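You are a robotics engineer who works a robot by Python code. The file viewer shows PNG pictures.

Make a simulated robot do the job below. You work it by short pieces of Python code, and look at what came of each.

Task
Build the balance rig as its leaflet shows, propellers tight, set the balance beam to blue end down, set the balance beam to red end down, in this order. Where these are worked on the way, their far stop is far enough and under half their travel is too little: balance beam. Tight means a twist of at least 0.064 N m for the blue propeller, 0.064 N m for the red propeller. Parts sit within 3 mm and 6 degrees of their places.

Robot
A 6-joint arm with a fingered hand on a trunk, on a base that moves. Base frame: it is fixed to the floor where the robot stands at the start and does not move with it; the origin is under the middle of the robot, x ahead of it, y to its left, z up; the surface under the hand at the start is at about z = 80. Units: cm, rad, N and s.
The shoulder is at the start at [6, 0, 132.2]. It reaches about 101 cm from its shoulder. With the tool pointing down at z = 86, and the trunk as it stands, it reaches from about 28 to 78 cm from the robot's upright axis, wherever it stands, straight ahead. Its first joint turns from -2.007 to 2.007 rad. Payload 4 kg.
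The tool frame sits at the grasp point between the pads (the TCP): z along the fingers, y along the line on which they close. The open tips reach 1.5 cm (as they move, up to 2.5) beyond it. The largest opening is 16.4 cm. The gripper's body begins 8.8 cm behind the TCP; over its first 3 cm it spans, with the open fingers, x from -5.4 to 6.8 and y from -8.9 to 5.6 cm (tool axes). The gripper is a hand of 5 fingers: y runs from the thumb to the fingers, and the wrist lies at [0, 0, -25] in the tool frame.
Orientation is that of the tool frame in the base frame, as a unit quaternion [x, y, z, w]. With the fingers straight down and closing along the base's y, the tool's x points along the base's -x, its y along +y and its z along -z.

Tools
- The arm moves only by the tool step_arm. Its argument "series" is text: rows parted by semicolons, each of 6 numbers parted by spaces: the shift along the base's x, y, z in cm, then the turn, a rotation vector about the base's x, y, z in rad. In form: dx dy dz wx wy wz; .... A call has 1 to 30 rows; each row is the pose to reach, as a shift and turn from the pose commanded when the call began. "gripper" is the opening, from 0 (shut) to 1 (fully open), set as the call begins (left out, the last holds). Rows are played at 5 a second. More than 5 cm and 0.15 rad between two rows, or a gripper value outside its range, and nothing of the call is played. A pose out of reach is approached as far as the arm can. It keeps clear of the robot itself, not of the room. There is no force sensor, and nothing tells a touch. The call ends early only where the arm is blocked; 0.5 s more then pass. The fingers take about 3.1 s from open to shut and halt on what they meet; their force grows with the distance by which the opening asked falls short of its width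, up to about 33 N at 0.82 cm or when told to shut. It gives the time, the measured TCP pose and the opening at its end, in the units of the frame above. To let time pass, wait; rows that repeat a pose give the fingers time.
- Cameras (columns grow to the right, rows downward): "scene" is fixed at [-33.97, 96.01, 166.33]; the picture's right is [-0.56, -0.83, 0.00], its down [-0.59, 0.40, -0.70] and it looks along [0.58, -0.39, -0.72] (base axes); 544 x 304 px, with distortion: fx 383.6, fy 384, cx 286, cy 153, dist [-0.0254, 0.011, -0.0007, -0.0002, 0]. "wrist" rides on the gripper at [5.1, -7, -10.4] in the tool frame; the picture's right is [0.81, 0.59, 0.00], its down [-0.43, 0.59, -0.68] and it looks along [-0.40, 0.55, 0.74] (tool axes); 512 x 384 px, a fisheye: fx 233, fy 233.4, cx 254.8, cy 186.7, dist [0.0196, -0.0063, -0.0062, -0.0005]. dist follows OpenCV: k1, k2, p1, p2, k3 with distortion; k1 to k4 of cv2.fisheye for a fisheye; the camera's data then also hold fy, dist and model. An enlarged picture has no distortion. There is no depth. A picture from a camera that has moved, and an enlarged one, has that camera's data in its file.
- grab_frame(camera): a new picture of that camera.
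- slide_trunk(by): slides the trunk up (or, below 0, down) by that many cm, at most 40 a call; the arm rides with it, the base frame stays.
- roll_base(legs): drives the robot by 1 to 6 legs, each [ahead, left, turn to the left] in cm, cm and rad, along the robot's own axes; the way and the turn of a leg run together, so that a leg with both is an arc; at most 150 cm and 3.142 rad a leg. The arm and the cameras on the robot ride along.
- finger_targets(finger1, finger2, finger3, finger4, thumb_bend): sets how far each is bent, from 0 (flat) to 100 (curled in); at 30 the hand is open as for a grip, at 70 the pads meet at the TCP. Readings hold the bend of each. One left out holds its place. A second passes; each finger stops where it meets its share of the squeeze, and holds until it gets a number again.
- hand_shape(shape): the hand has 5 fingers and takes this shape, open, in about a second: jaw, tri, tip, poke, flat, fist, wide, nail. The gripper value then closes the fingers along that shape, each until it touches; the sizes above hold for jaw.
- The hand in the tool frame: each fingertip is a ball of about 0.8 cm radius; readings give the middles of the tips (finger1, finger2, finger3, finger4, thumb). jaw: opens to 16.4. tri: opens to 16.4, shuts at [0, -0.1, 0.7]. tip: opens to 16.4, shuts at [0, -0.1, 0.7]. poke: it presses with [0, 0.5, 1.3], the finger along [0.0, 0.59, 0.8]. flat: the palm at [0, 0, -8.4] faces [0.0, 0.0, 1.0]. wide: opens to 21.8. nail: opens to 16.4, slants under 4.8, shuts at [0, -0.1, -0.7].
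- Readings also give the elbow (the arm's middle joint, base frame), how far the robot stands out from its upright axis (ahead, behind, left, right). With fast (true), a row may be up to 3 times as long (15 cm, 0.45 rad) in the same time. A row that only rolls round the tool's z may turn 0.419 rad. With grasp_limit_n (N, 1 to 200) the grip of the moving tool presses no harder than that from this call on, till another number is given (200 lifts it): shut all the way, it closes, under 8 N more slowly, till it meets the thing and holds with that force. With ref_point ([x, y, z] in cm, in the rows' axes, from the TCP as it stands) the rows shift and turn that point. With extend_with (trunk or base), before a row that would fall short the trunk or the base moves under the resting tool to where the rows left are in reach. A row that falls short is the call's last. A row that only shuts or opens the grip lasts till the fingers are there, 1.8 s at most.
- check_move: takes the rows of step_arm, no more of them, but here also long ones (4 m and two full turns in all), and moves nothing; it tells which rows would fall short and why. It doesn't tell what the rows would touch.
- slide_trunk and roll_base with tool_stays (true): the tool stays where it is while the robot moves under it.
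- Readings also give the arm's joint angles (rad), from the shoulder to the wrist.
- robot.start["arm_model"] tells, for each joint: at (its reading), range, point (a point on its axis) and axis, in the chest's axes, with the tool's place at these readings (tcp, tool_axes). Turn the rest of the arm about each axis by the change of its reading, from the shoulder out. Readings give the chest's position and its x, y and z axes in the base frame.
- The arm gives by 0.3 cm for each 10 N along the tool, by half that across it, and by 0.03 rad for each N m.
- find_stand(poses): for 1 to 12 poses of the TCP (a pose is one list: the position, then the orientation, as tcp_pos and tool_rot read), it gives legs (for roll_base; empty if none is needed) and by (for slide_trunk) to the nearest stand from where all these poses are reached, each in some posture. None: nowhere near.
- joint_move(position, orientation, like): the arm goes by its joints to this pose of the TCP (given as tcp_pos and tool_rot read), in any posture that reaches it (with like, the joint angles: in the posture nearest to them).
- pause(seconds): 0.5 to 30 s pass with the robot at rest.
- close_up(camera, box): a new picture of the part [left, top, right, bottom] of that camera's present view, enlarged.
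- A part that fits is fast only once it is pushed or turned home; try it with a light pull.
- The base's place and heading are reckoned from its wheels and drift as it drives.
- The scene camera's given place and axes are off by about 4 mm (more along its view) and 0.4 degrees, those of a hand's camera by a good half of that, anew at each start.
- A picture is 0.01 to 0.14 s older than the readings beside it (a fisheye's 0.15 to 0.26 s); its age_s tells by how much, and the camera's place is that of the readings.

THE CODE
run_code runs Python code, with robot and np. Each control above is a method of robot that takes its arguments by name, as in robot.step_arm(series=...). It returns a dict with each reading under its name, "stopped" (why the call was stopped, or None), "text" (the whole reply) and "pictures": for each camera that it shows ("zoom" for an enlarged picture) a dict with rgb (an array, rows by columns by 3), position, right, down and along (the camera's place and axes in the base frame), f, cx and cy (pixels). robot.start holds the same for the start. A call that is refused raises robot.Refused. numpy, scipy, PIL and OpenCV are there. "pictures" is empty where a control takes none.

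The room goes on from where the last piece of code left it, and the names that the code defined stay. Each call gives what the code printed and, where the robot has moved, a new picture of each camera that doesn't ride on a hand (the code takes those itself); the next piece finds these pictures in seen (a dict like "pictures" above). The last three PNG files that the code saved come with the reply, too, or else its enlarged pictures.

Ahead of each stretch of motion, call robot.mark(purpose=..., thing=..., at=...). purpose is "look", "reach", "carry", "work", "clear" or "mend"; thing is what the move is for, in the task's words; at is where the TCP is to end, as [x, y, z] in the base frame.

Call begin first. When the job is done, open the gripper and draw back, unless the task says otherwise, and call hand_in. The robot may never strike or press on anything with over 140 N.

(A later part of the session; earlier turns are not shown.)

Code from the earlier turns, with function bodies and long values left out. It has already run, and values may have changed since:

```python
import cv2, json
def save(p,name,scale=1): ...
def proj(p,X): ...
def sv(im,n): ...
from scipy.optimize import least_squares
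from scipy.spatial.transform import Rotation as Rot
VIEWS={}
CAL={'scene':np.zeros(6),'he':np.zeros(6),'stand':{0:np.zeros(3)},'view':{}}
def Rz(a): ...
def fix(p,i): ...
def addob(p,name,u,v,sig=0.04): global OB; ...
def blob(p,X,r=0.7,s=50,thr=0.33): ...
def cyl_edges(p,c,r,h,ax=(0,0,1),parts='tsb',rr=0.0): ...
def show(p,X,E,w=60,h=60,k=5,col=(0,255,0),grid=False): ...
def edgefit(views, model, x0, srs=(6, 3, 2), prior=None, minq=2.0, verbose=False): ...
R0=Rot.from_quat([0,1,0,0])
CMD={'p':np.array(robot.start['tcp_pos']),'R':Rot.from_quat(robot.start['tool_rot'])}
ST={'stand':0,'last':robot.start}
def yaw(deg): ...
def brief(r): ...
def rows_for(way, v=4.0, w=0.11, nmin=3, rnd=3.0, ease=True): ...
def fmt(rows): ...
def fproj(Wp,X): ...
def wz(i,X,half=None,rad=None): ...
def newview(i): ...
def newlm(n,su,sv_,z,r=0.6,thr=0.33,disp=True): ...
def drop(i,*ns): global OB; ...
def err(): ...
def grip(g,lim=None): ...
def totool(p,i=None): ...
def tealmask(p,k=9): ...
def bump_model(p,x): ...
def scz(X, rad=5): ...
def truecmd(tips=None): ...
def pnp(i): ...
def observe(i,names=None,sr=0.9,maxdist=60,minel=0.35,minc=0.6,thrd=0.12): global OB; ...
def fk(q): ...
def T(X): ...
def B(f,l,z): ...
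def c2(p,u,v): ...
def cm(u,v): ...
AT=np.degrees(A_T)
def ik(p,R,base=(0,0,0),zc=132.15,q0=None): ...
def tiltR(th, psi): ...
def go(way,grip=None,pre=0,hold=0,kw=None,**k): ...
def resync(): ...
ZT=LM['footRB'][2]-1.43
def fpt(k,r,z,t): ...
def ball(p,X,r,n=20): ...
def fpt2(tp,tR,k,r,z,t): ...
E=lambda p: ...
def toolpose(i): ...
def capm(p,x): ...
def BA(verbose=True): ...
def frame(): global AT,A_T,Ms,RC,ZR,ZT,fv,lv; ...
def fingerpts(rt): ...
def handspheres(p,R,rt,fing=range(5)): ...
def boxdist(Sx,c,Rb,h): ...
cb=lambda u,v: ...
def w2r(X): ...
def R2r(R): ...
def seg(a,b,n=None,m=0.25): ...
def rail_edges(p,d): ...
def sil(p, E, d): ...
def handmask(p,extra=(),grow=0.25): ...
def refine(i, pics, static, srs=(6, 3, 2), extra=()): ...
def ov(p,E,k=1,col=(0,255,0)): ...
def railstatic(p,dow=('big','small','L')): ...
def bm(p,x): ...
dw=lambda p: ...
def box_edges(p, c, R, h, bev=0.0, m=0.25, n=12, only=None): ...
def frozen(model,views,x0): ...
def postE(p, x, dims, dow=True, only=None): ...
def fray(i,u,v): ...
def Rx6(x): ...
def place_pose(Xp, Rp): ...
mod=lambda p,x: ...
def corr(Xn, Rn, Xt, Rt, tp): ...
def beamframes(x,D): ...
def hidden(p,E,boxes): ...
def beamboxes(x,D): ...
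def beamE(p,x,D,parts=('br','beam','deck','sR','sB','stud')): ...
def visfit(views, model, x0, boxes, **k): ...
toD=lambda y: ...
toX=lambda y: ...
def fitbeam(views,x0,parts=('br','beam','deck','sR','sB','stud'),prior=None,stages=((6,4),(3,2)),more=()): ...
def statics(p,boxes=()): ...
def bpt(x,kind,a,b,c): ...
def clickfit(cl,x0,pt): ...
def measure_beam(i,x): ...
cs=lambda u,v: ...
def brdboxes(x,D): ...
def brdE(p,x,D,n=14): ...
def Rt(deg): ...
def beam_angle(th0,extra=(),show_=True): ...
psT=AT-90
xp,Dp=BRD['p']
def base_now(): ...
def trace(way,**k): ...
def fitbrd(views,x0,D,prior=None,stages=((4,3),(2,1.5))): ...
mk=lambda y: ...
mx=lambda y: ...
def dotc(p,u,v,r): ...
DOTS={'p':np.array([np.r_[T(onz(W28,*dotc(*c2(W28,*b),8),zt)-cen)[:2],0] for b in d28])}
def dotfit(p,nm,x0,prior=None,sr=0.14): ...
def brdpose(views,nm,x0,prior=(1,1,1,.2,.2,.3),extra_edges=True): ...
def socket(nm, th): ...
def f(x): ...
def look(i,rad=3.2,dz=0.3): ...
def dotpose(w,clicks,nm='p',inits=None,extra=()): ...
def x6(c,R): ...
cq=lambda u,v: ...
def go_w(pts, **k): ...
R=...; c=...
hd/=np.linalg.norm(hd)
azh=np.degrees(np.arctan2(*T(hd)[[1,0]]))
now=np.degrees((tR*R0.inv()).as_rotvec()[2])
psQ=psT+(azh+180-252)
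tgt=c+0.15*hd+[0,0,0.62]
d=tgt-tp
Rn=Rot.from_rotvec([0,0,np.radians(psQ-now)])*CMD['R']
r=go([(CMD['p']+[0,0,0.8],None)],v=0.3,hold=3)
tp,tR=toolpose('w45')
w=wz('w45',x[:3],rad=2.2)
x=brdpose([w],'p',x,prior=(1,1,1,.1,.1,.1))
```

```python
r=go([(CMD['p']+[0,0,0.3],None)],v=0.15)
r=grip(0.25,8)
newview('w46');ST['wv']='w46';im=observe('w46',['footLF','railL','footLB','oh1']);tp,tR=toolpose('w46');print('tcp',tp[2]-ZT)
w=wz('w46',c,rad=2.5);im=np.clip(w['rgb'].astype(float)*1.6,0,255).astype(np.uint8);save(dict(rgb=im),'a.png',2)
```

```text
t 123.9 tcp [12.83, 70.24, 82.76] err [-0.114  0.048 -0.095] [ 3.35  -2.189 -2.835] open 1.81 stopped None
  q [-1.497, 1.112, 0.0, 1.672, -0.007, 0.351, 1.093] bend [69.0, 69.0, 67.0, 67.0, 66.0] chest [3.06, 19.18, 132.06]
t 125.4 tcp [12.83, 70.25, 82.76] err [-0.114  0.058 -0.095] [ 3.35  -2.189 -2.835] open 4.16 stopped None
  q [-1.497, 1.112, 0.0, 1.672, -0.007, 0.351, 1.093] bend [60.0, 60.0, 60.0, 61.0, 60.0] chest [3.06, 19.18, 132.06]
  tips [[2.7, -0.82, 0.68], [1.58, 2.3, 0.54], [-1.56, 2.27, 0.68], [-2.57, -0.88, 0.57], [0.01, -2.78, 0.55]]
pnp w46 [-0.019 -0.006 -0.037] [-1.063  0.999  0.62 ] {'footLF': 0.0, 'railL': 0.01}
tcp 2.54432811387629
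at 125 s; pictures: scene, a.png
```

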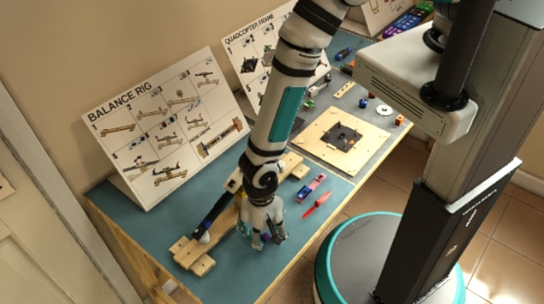

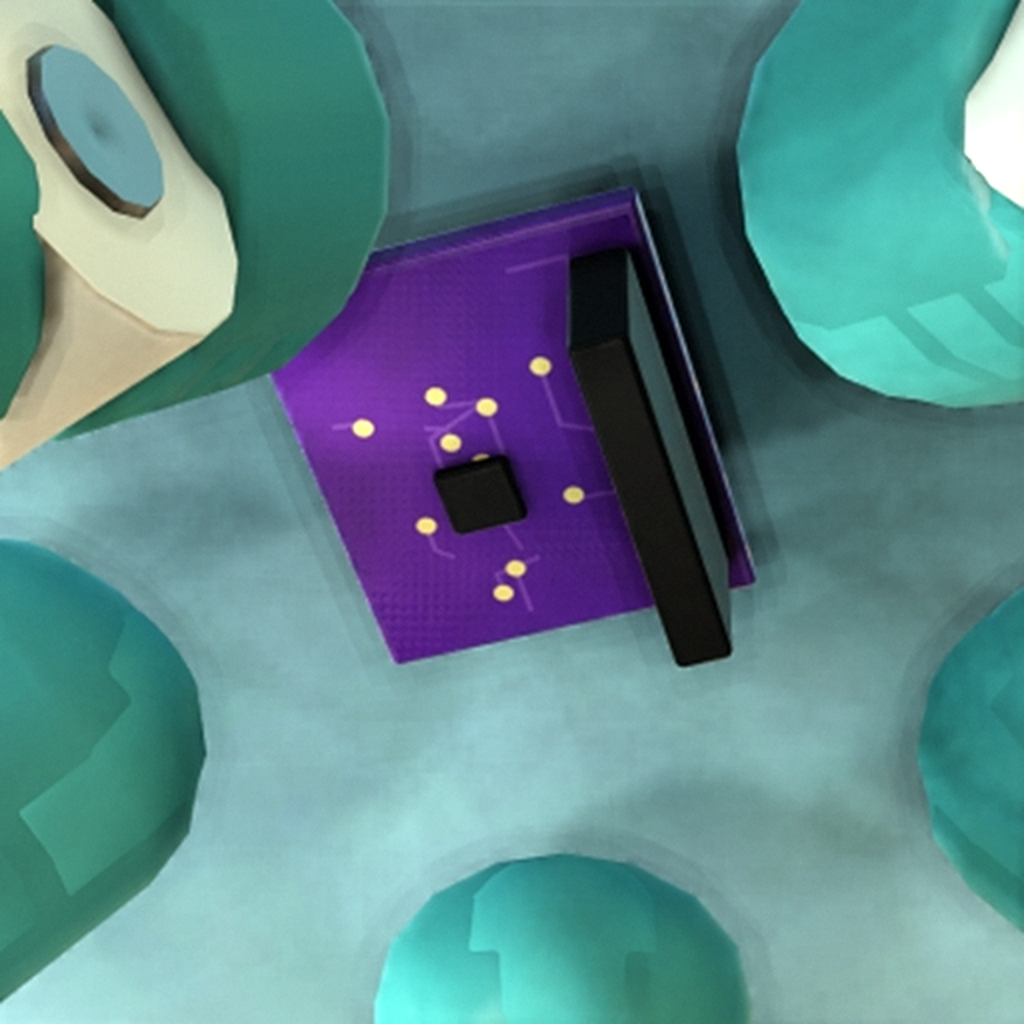

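```python
import inspect
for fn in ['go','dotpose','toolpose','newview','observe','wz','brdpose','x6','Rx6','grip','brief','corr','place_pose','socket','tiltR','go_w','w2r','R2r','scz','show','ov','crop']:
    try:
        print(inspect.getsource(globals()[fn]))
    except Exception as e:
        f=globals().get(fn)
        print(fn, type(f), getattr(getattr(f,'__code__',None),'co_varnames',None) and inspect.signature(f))
print(CMD, ST.keys())
```

```text
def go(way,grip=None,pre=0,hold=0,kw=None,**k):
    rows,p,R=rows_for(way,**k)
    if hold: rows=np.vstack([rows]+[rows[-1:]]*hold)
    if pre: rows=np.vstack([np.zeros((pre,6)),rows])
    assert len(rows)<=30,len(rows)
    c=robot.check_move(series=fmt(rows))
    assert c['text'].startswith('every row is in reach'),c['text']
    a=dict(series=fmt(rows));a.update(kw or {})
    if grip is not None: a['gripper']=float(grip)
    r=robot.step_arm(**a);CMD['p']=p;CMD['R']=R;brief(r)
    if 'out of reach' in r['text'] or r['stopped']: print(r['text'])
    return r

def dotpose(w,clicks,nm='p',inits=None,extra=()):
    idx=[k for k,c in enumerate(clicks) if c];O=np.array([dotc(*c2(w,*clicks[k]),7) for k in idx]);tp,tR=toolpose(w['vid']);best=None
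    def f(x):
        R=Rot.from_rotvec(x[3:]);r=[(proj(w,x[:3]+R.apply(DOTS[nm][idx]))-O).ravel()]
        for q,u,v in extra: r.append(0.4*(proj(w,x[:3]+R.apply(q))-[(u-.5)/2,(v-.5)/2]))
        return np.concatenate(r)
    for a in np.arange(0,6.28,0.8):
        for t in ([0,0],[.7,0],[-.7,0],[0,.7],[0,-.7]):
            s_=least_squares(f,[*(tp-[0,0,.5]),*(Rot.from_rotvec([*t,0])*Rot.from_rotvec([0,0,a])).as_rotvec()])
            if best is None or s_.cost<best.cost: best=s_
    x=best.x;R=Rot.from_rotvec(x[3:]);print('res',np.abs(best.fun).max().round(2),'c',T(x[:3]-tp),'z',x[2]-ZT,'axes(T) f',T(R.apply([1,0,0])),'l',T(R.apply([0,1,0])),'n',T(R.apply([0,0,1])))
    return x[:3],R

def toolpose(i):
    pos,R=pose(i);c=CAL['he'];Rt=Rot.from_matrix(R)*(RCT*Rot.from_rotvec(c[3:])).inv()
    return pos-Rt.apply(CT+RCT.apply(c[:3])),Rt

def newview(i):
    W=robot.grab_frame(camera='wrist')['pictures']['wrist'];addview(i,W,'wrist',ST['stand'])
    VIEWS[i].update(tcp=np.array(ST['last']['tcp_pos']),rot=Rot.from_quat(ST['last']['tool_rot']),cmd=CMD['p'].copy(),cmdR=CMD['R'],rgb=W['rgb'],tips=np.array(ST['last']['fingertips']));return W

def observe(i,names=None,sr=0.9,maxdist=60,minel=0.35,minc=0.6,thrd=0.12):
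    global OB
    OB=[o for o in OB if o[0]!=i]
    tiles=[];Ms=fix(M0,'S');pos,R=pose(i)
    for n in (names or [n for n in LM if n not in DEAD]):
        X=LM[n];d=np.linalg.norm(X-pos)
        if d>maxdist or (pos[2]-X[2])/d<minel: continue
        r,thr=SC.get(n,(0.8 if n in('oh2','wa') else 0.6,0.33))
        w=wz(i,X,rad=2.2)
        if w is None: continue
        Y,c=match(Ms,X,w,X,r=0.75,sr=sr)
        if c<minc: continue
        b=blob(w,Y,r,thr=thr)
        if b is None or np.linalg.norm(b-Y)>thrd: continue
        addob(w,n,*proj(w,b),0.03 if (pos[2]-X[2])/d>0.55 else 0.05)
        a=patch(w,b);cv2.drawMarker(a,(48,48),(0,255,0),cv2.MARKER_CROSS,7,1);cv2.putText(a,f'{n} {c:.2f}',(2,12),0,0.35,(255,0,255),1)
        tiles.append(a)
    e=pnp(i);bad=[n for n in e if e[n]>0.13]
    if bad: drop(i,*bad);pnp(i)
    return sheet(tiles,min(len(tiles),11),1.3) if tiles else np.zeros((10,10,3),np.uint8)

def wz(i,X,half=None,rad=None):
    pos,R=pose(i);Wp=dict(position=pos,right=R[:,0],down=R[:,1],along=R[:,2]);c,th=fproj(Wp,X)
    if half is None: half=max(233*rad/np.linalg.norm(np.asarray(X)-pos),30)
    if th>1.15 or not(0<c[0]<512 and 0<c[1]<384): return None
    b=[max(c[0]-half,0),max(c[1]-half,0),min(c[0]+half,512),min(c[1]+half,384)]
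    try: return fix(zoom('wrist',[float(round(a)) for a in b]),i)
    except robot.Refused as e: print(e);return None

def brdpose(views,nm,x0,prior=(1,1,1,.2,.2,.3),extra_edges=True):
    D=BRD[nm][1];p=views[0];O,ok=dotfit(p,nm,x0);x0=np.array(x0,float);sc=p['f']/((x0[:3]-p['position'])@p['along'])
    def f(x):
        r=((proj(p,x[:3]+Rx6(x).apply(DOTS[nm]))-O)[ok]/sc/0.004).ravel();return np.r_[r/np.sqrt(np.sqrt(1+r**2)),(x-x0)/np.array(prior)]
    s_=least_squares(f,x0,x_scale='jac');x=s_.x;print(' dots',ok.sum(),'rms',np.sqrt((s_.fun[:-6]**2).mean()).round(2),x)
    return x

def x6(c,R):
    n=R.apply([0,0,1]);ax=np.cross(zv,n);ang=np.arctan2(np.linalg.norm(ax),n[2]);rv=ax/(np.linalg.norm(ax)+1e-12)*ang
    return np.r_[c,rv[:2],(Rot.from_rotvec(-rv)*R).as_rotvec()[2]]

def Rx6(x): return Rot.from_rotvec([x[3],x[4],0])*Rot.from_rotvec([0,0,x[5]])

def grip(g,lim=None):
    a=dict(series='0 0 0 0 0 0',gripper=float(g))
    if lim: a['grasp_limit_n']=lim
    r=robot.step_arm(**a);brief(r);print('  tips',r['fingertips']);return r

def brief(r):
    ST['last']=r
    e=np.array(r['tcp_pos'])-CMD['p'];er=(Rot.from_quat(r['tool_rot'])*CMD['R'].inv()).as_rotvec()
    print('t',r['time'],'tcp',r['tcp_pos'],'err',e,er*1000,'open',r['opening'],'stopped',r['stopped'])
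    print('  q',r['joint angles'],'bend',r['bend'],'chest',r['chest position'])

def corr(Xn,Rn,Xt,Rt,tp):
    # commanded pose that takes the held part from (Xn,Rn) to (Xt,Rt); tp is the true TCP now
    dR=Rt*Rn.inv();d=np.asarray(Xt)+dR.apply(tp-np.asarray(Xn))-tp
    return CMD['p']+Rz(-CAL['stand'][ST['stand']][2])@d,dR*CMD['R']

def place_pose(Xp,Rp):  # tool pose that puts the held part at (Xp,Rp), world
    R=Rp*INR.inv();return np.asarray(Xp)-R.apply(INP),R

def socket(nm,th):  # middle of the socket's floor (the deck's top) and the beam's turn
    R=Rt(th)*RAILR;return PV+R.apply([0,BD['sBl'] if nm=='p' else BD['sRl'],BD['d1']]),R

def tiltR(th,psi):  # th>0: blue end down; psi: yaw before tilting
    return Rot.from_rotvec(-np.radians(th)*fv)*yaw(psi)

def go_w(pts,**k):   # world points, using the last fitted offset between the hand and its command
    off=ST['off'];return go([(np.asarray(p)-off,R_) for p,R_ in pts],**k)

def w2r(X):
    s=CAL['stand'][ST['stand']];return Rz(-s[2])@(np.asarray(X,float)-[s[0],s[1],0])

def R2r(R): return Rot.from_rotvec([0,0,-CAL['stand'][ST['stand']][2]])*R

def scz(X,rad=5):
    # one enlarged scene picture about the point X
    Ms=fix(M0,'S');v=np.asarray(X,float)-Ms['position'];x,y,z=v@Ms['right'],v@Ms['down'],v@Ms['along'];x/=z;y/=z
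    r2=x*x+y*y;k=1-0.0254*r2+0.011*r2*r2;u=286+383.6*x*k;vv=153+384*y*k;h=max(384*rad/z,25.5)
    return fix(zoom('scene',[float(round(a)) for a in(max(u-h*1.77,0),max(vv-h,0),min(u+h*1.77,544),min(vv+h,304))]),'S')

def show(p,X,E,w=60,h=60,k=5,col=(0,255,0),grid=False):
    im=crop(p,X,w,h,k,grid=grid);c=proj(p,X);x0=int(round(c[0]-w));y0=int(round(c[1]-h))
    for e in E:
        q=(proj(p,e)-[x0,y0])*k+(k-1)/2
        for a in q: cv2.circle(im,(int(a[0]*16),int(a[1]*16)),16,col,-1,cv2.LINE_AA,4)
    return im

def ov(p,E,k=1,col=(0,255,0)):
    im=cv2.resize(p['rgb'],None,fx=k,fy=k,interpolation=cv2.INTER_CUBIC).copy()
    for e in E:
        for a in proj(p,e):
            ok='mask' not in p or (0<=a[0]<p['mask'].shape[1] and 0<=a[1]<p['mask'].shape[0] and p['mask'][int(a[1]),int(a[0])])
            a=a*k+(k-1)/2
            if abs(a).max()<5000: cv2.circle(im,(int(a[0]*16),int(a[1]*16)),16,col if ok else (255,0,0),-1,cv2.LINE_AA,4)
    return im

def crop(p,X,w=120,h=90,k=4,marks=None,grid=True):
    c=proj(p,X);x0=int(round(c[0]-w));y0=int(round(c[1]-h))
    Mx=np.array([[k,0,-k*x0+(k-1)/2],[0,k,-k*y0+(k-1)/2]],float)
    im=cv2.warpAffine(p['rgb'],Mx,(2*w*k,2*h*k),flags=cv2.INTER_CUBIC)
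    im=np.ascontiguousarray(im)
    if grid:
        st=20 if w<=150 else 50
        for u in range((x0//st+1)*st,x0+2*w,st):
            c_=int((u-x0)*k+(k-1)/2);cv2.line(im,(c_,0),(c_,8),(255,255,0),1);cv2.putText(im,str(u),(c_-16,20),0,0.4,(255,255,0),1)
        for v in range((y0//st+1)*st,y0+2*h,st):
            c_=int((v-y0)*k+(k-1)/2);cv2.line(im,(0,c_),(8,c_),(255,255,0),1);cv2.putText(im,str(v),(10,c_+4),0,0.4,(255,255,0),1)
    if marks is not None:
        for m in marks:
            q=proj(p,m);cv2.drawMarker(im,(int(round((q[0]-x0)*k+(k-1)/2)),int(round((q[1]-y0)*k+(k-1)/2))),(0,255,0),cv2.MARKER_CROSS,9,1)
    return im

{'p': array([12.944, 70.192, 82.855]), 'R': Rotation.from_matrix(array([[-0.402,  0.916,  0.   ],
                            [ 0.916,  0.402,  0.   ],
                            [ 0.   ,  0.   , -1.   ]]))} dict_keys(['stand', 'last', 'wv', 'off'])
at 125 s; pictures: none, as the robot has not moved
```

```python
clicks=[(363,428),(435,396),(450,443),(486,407),(540,366),(426,525),(503,593),(515,568),(573,495)]
cB,RB=dotpose(w,clicks)
xb=brdpose([w],'p',x6(cB,RB))
print('T',T(xb[:3]),'z',xb[2]-ZT,'az',np.degrees(xb[5])-np.degrees(AT) if AT<1 else np.degrees(xb[5])-AT)
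print(tp,T(tp),Dp)
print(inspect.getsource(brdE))
print(ST['last']['fingertips'])
im=cv2.resize(w['rgb'],None,fx=2,fy=2,interpolation=cv2.INTER_CUBIC)
save(im,'a.png') if 'save' in globals() else None
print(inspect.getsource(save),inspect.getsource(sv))
```

```text
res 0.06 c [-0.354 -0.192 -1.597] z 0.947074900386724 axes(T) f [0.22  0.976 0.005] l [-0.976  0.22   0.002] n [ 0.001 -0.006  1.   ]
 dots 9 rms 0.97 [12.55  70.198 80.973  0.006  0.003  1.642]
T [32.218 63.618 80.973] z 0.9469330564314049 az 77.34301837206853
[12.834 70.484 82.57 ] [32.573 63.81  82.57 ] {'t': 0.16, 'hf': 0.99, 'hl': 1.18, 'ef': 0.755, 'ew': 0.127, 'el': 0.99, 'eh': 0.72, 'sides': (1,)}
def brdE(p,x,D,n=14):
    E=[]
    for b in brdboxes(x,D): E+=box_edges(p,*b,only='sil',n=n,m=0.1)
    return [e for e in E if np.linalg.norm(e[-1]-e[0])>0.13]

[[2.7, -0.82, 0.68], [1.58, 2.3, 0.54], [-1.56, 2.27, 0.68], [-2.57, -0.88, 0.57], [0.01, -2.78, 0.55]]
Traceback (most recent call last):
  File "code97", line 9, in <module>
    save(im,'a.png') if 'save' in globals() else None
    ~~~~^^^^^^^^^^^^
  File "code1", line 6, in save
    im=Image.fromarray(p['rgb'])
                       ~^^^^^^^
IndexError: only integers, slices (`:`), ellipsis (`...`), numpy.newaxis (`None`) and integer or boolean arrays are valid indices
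at 125 s; pictures: none, as the robot has not moved
```

```python
sv(ov(w,brdE(w,xb,Dp),2),'a.png')
s=scz(xb[:3],4);sv(ov(s,brdE(s,xb,Dp),2),'b.png')
sv(cv2.resize(VIEWS['w46']['rgb'],None,fx=2,fy=2,interpolation=cv2.INTER_CUBIC),'c.png')
```

```text
at 125 s; pictures: a.png, b.png, c.png
```

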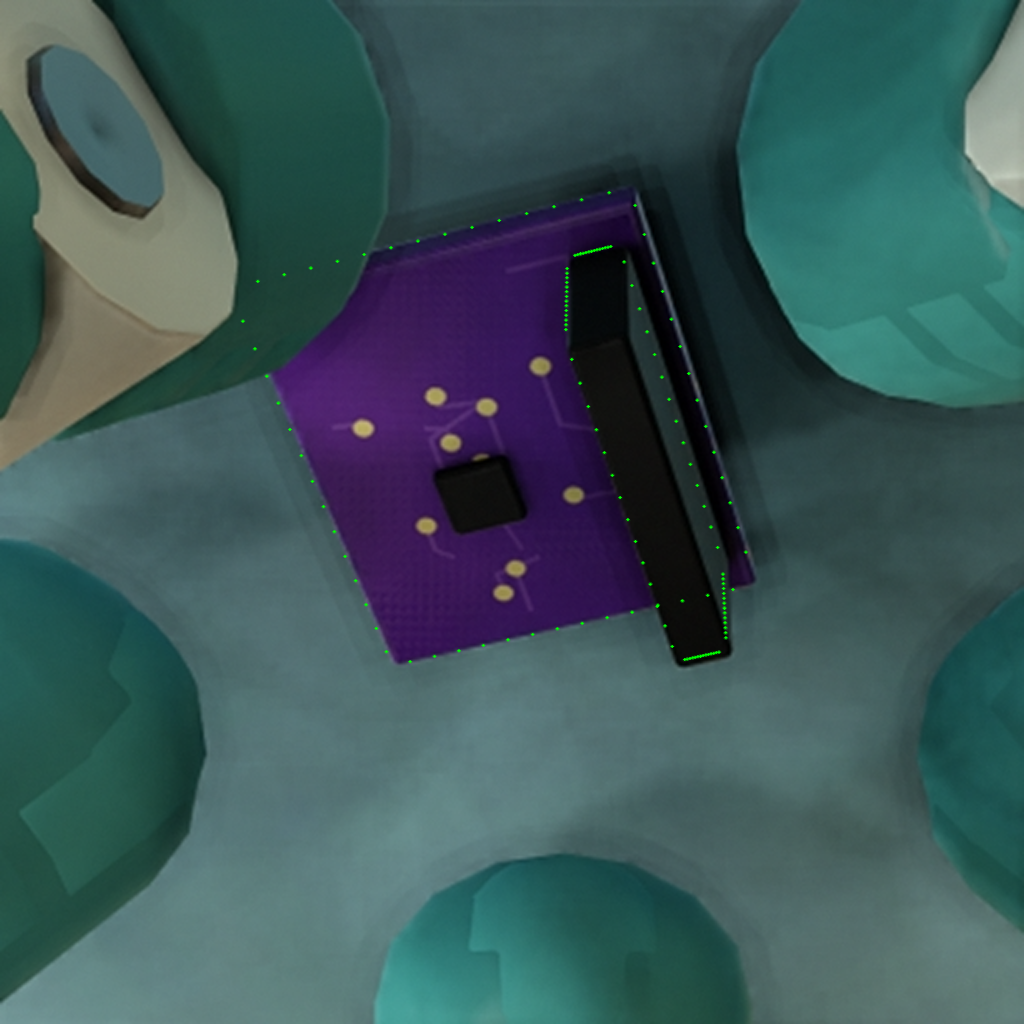

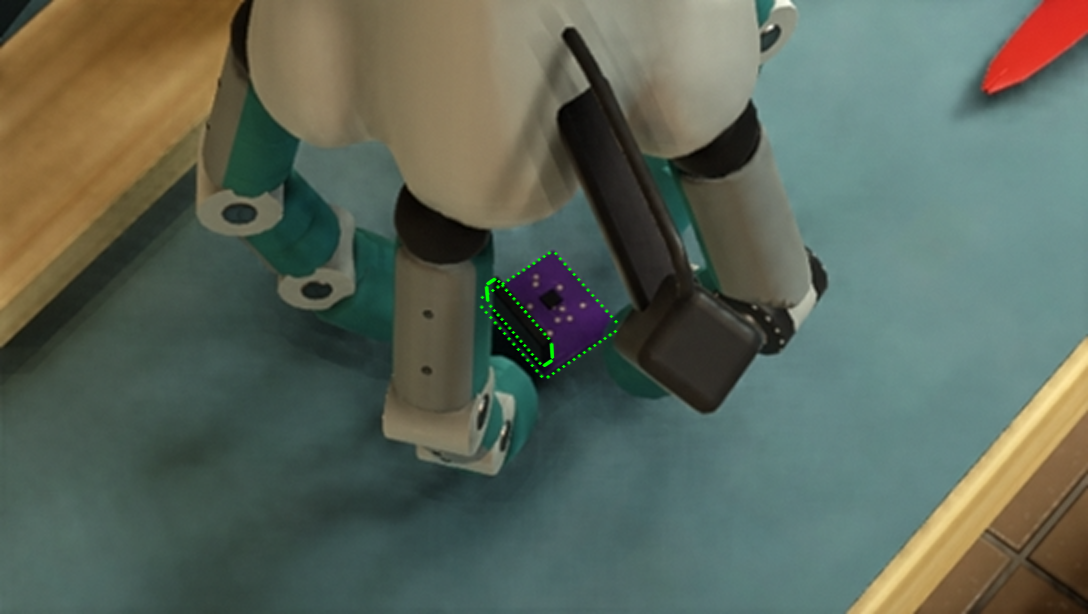

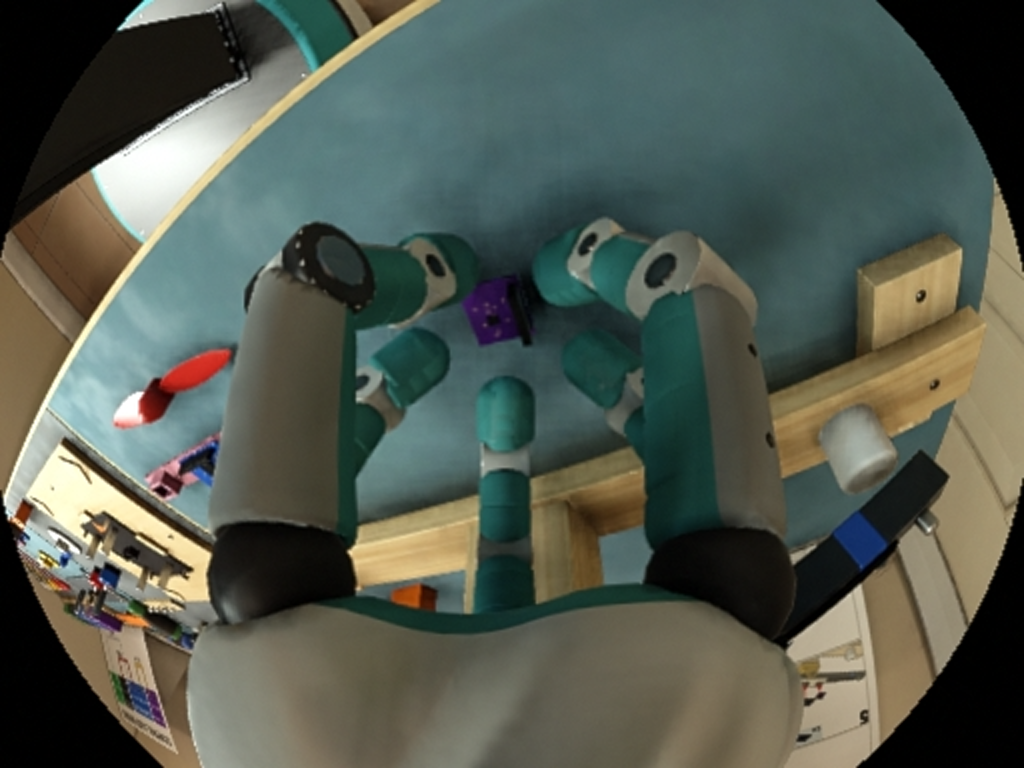

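```python
s=scz(xb[:3],2.5)
Ow,okw=dotfit(w,'p',xb);Os,oks=dotfit(s,'p',xb)
print(okw,oks)
sv(show(s,xb[:3],[xb[:3]+Rx6(xb).apply(DOTS['p'])],w=70,h=60,k=7),'a.png')
Xs=[]
for k in range(9):
    if okw[k] and oks[k]:
        def f(X): return np.r_[(proj(w,X)-Ow[k])/w['f']*14,(proj(s,X)-Os[k])/s['f']*100]
        r_=least_squares(f,xb[:3]);Xs.append(r_.x);print(k,T(r_.x)-[0,0,ZT],r_.fun.round(3))
print(CAL['he'])
```

```text
[ True  True  True  True  True  True  True  True  True] [ True  True  True  True  True  True  True  True  True]
0 [31.693 63.109  1.087] [-0.011  0.013 -0.006  0.014]
1 [31.689 63.534  1.115] [-0.008  0.013 -0.003  0.014]
2 [31.99  63.438  1.066] [-0.009  0.013 -0.004  0.014]
3 [31.861 63.725  1.119] [-0.007  0.012 -0.002  0.012]
4 [31.78  64.076  1.117] [-0.004  0.009 -0.001  0.009]
5 [32.375 63.067  1.057] [-0.009  0.009 -0.005  0.01 ]
6 [32.92  63.223  1.037] [-0.01   0.011 -0.005  0.012]
7 [32.837 63.32   1.067] [-0.008  0.009 -0.004  0.01 ]
8 [32.565 63.821  1.067] [-0.008  0.012 -0.003  0.012]
[ 0.084  0.028 -0.517 -0.001 -0.001 -0.006]
at 125 s; pictures: a.png
```

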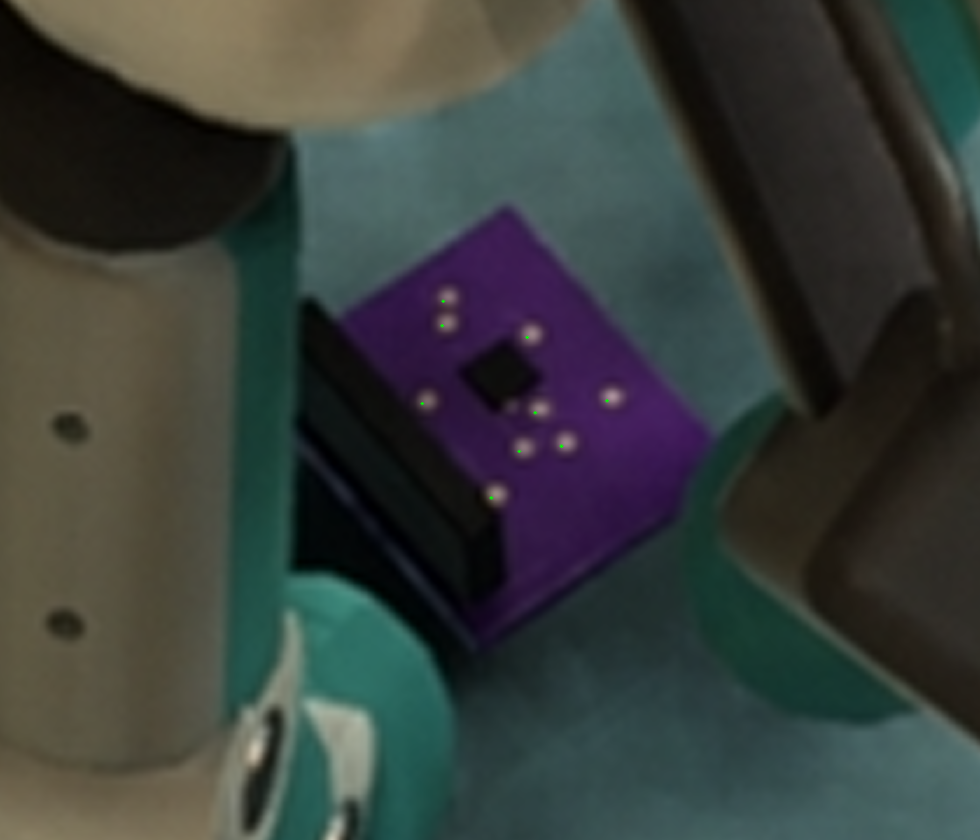

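```python
cB=B(32.22,63.57,ZT+1.04);hd=Rx6(xb).apply([1,0,0]);hd[2]=0;hd/=np.linalg.norm(hd)
f4=tR.apply([-8.6,-2.8,0]);f4/=np.linalg.norm(f4)
dpsi=np.degrees(np.arctan2(np.cross(-f4,hd)[2],-f4@hd));print('dpsi',dpsi,psQ)
tgt=cB+0.17*hd;tgt[2]=ZT+1.5
ST['off']=tp-CMD['p'];print(tgt-tp)
robot.mark(purpose='mend',thing='purple board',at=[float(a) for a in tgt-ST['off']])
psQ=psQ+dpsi
r=go_w([(tgt+[0,0,0.5],yaw(psQ)),(tgt,yaw(psQ))],hold=2,v=0.5)
print(r['fingertips'])
ST['wv']='w47';newview('w47');im=observe('w47');tp,tR=toolpose('w47');print('tp',T(tp)-[0,0,ZT],'tgt',T(tgt)-[0,0,ZT])
w=wz('w47',cB,rad=2.4);xb2=brdpose([w],'p',xb);print(T(xb2[:3])-[0,0,ZT],'rel',Rx6(xb2).inv().apply(tp-xb2[:3]))
sv(ov(w,brdE(w,xb2,Dp),2),'a.png')
s=scz(cB,4);sv(ov(s,brdE(s,xb2,Dp),2),'b.png')
```

```text
dpsi -1.5152696469646245 -66.50157836203252
[-0.281 -0.162 -1.044]
t 126.5 tcp [12.63, 70.03, 81.85] err [-0.034 -0.     0.039] [ 3.315 -2.237  3.348] open 4.17 stopped None
  q [-1.499, 1.131, 0.0, 1.665, -0.009, 0.339, 1.121] bend [60.0, 60.0, 60.0, 61.0, 60.0] chest [3.06, 19.18, 132.06]
[[2.7, -0.82, 0.68], [1.71, 2.37, 0.49], [-1.71, 2.29, 0.74], [-2.57, -0.88, 0.57], [0.01, -2.78, 0.55]]
pnp w47 [-0.065  0.012 -0.071] [-1.645  2.484  2.07 ] {'footLF': 0.0, 'railL': 0.01}
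tp [32.313 63.56   1.668] tgt [32.257 63.736  1.5  ]
 dots 9 rms 1.2 [12.548 70.178 81.01   0.005  0.006  1.643]
[32.21  63.599  0.984] rel [-0.012 -0.105  0.685]
at 127 s; pictures: scene, a.png, b.png
```

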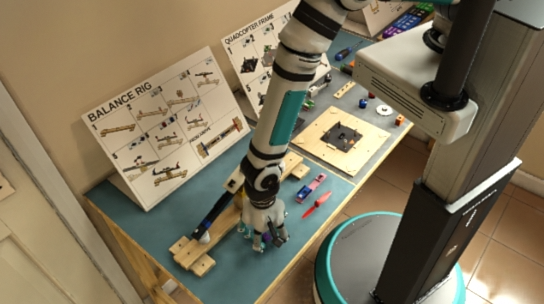

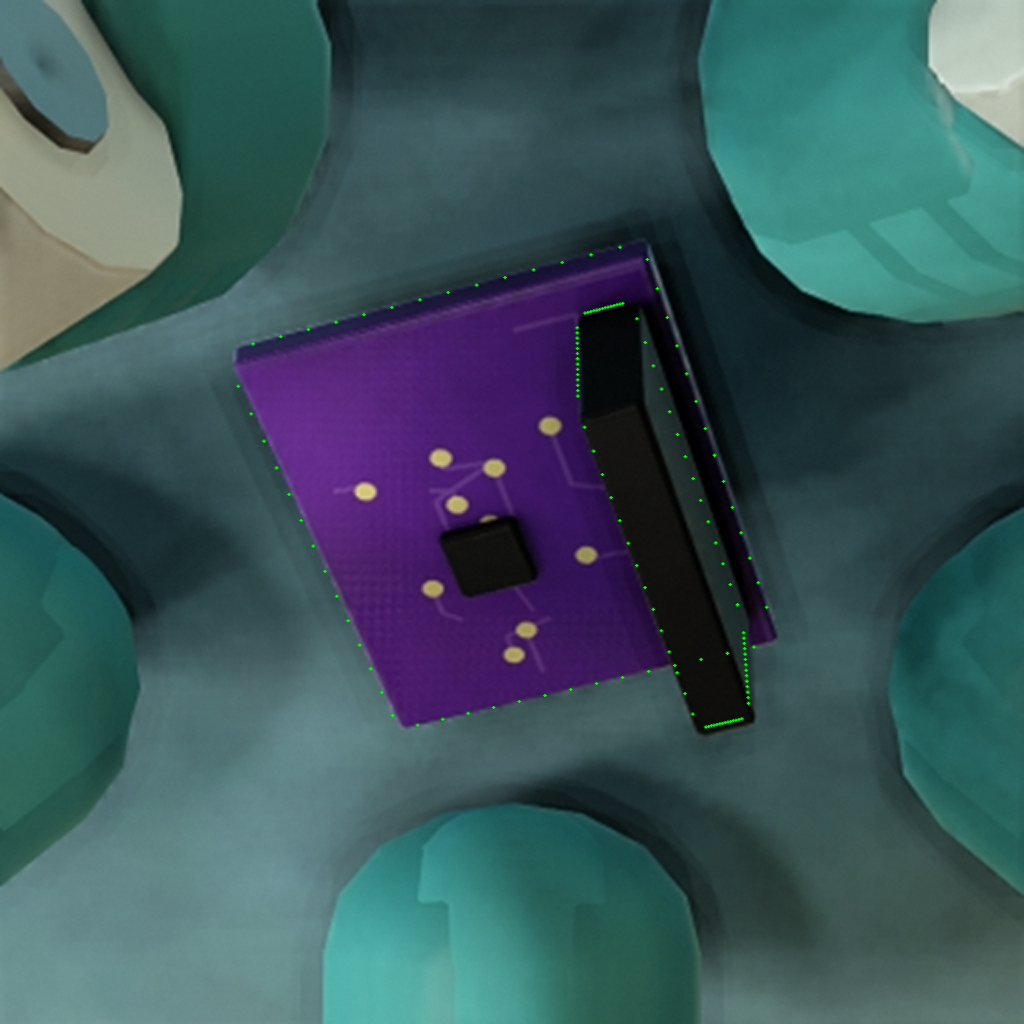

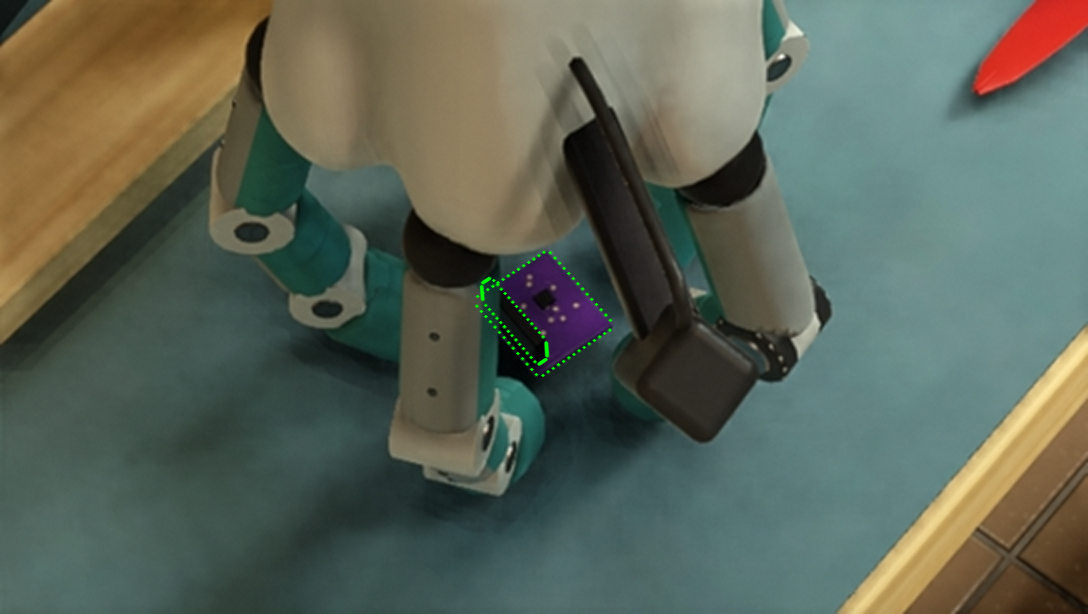

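```python
Rb=Rx6(xb2);d=Rb.apply([0.19,0.10,0]);d[2]=-0.2
r=go([(CMD['p']+d,None)],hold=2)
print(r['fingertips'])
ST['wv']='w48';newview('w48');im=observe('w48');tp,tR=toolpose('w48');print('tp',T(tp)-[0,0,ZT],'tgt',T(tgt)-[0,0,ZT])
w=wz('w48',cB,rad=2.4);xb2=brdpose([w],'p',xb);print(T(xb2[:3])-[0,0,ZT],'rel',Rx6(xb2).inv().apply(tp-xb2[:3]))
sv(ov(w,brdE(w,xb2,Dp),2),'a.png')
s=scz(cB,4);sv(ov(s,brdE(s,xb2,Dp),2),'b.png')
```

```text
t 127.6 tcp [12.57, 70.15, 81.55] err [ 0.02  -0.062 -0.061] [ 3.315 -2.237  3.348] open 4.17 stopped None
  q [-1.501, 1.138, 0.0, 1.656, -0.009, 0.342, 1.122] bend [60.0, 60.0, 60.0, 61.0, 60.0] chest [3.06, 19.18, 132.06]
[[2.7, -0.82, 0.68], [1.71, 2.37, 0.49], [-1.71, 2.29, 0.74], [-2.57, -0.88, 0.57], [0.01, -2.78, 0.55]]
pnp w48 [-0.001  0.015 -0.003] [0.021 0.277 0.496] {'footLF': 0.01, 'railL': 0.01}
tp [32.263 63.74   1.488] tgt [32.257 63.736  1.5  ]
 dots 9 rms 1.1 [12.529 70.154 80.967  0.005  0.005  1.642]
[32.185 63.582  0.941] rel [ 0.174 -0.039  0.546]
at 128 s; pictures: scene, a.png, b.png
```

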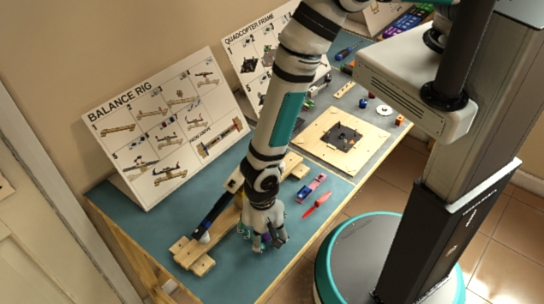

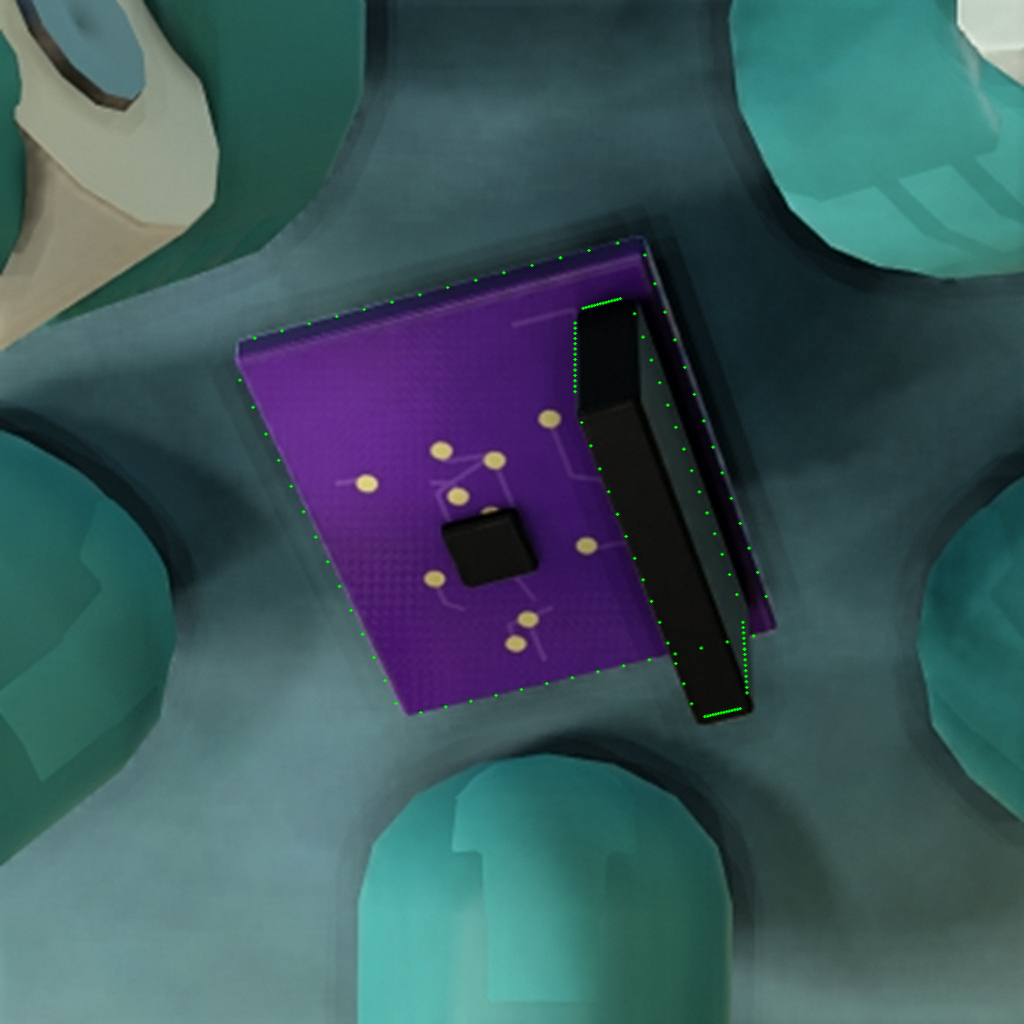

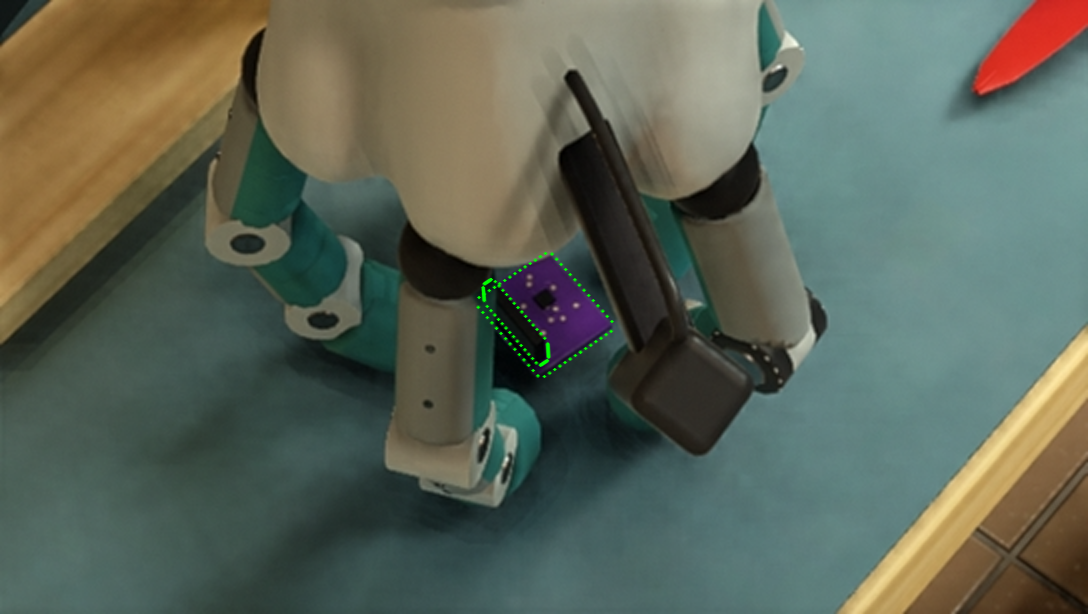

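```python
r=robot.step_arm(series='0 0 0 0 0 0;0 0 0 0 0 0;0 0 0 0 0 0',gripper=0.138,grasp_limit_n=2);brief(r);print(r['fingertips'])
ST['wv']='w49';newview('w49');im=observe('w49');tp,tR=toolpose('w49');print('tp',T(tp)-[0,0,ZT])
w=wz('w49',cB,rad=2.4);xb3=brdpose([w],'p',xb2);print(T(xb3[:3])-[0,0,ZT],'rel',Rx6(xb3).inv().apply(tp-xb3[:3]))
sv(ov(w,brdE(w,xb3,Dp),2),'a.png')
s=scz(cB,4);sv(ov(s,brdE(s,xb3,Dp),2),'b.png')
```

```text
t 129.4 tcp [12.58, 70.15, 81.55] err [ 0.03  -0.062 -0.061] [ 3.315 -2.237  3.348] open 2.57 stopped None
  q [-1.501, 1.136, 0.0, 1.656, -0.009, 0.34, 1.122] bend [65.0, 65.0, 65.0, 65.0, 63.0] chest [3.06, 19.18, 132.06]
[[1.86, -0.65, 0.65], [1.06, 1.57, 0.59], [-1.09, 1.5, 0.69], [-1.76, -0.58, 0.63], [0.02, -2.04, 0.63]]
pnp w49 [-0.008  0.022 -0.005] [0.065 0.299 1.03 ] {'footLF': 0.01, 'railL': 0.01}
tp [32.27  63.751  1.486]
 dots 9 rms 1.24 [12.487 70.086 80.967  0.048 -0.006  1.644]
[32.125 63.529  0.941] rel [ 0.274 -0.099  0.531]
at 129 s; pictures: scene, a.png, b.png
```

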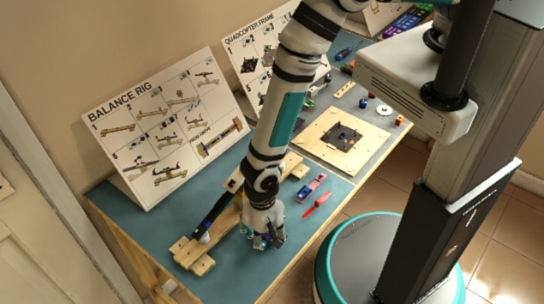

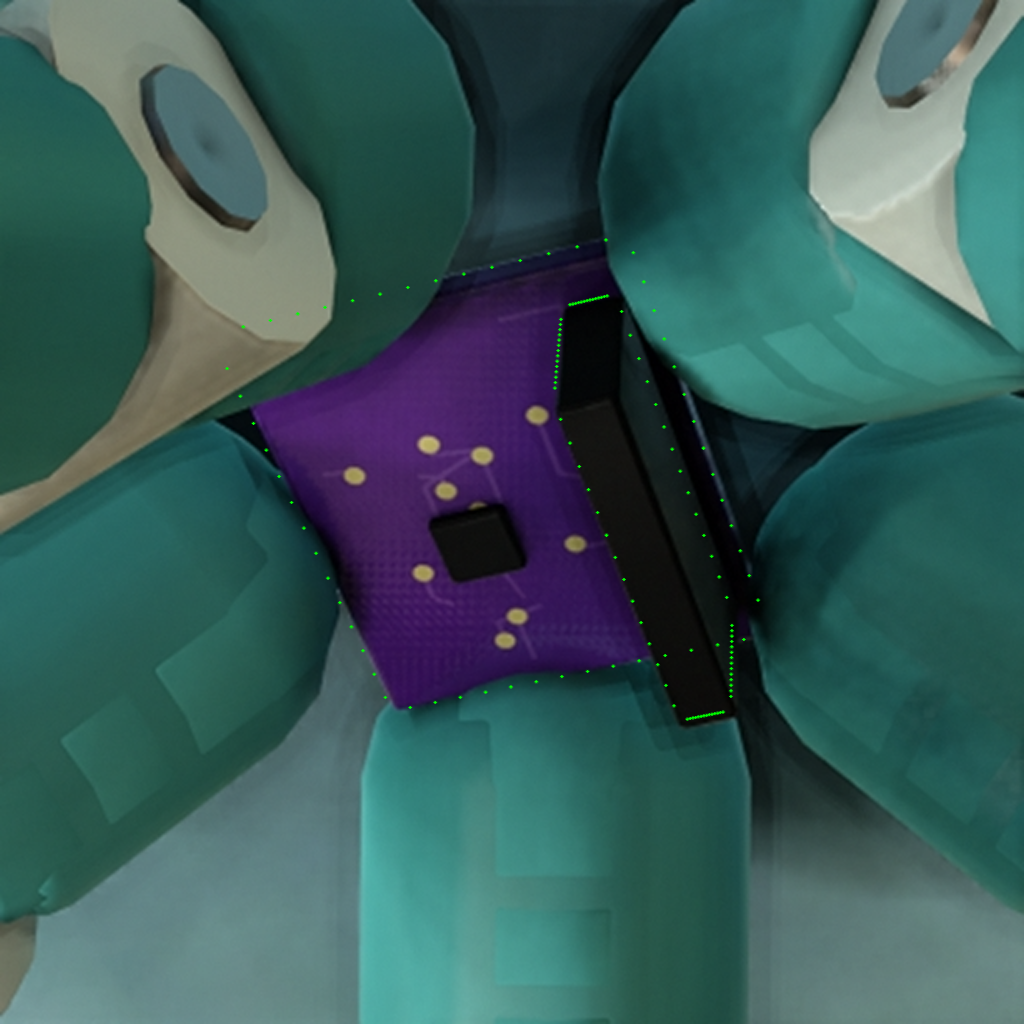

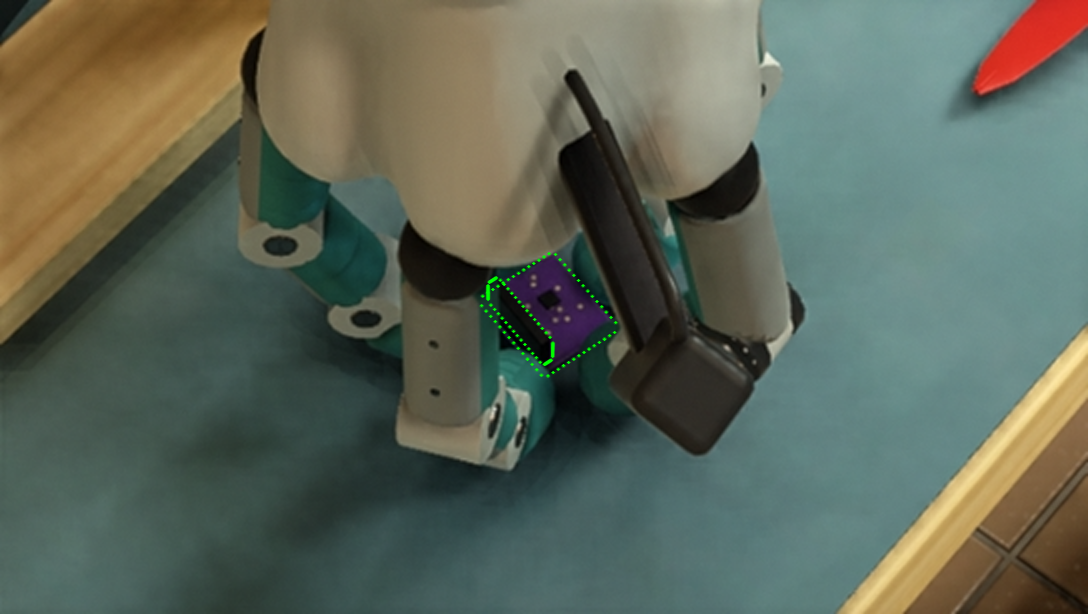

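```python
robot.mark(purpose='carry',thing='purple board',at=[float(a) for a in CMD['p']+[0,0,1.6]])
r=go([(CMD['p']+[0,0,1.6],None)],v=0.55,hold=2);print(r['fingertips'])
ST['wv']='w50';newview('w50');im=observe('w50');tp,tR=toolpose('w50');print('tp',T(tp)-[0,0,ZT])
x0=xb3.copy();x0[:3]+=tp-toolpose('w49')[0]
w=wz('w50',x0[:3],rad=2.4);xb4=brdpose([w],'p',x0);print(T(xb4[:3])-[0,0,ZT],'rel',Rx6(xb4).inv().apply(tp-xb4[:3]))
sv(ov(w,brdE(w,xb4,Dp),2),'a.png')
s=scz(x0[:3],4);sv(ov(s,brdE(s,xb4,Dp),2),'b.png')
```

```text
t 130.7 tcp [12.73, 70.26, 83.14] err [ 0.18   0.048 -0.071] [ 3.315 -2.237  3.348] open 2.58 stopped None
  q [-1.501, 1.1, 0.0, 1.681, -0.007, 0.354, 1.121] bend [65.0, 65.0, 65.0, 65.0, 63.0] chest [3.06, 19.18, 132.06]
[[1.86, -0.65, 0.65], [1.19, 1.57, 0.63], [-1.14, 1.5, 0.6], [-1.76, -0.58, 0.63], [0.02, -2.04, 0.63]]
pnp w50 [0.076 0.01  0.015] [ 0.029 -1.511 -0.446] {'footLF': 0.01, 'railL': 0.03}
tp [32.227 63.761  3.031]
 dots 9 rms 1.13 [12.406 70.096 82.533  0.035 -0.026  1.64 ]
[32.051 63.562  2.507] rel [ 0.25  -0.142  0.513]
at 131 s; pictures: scene, a.png, b.png
```

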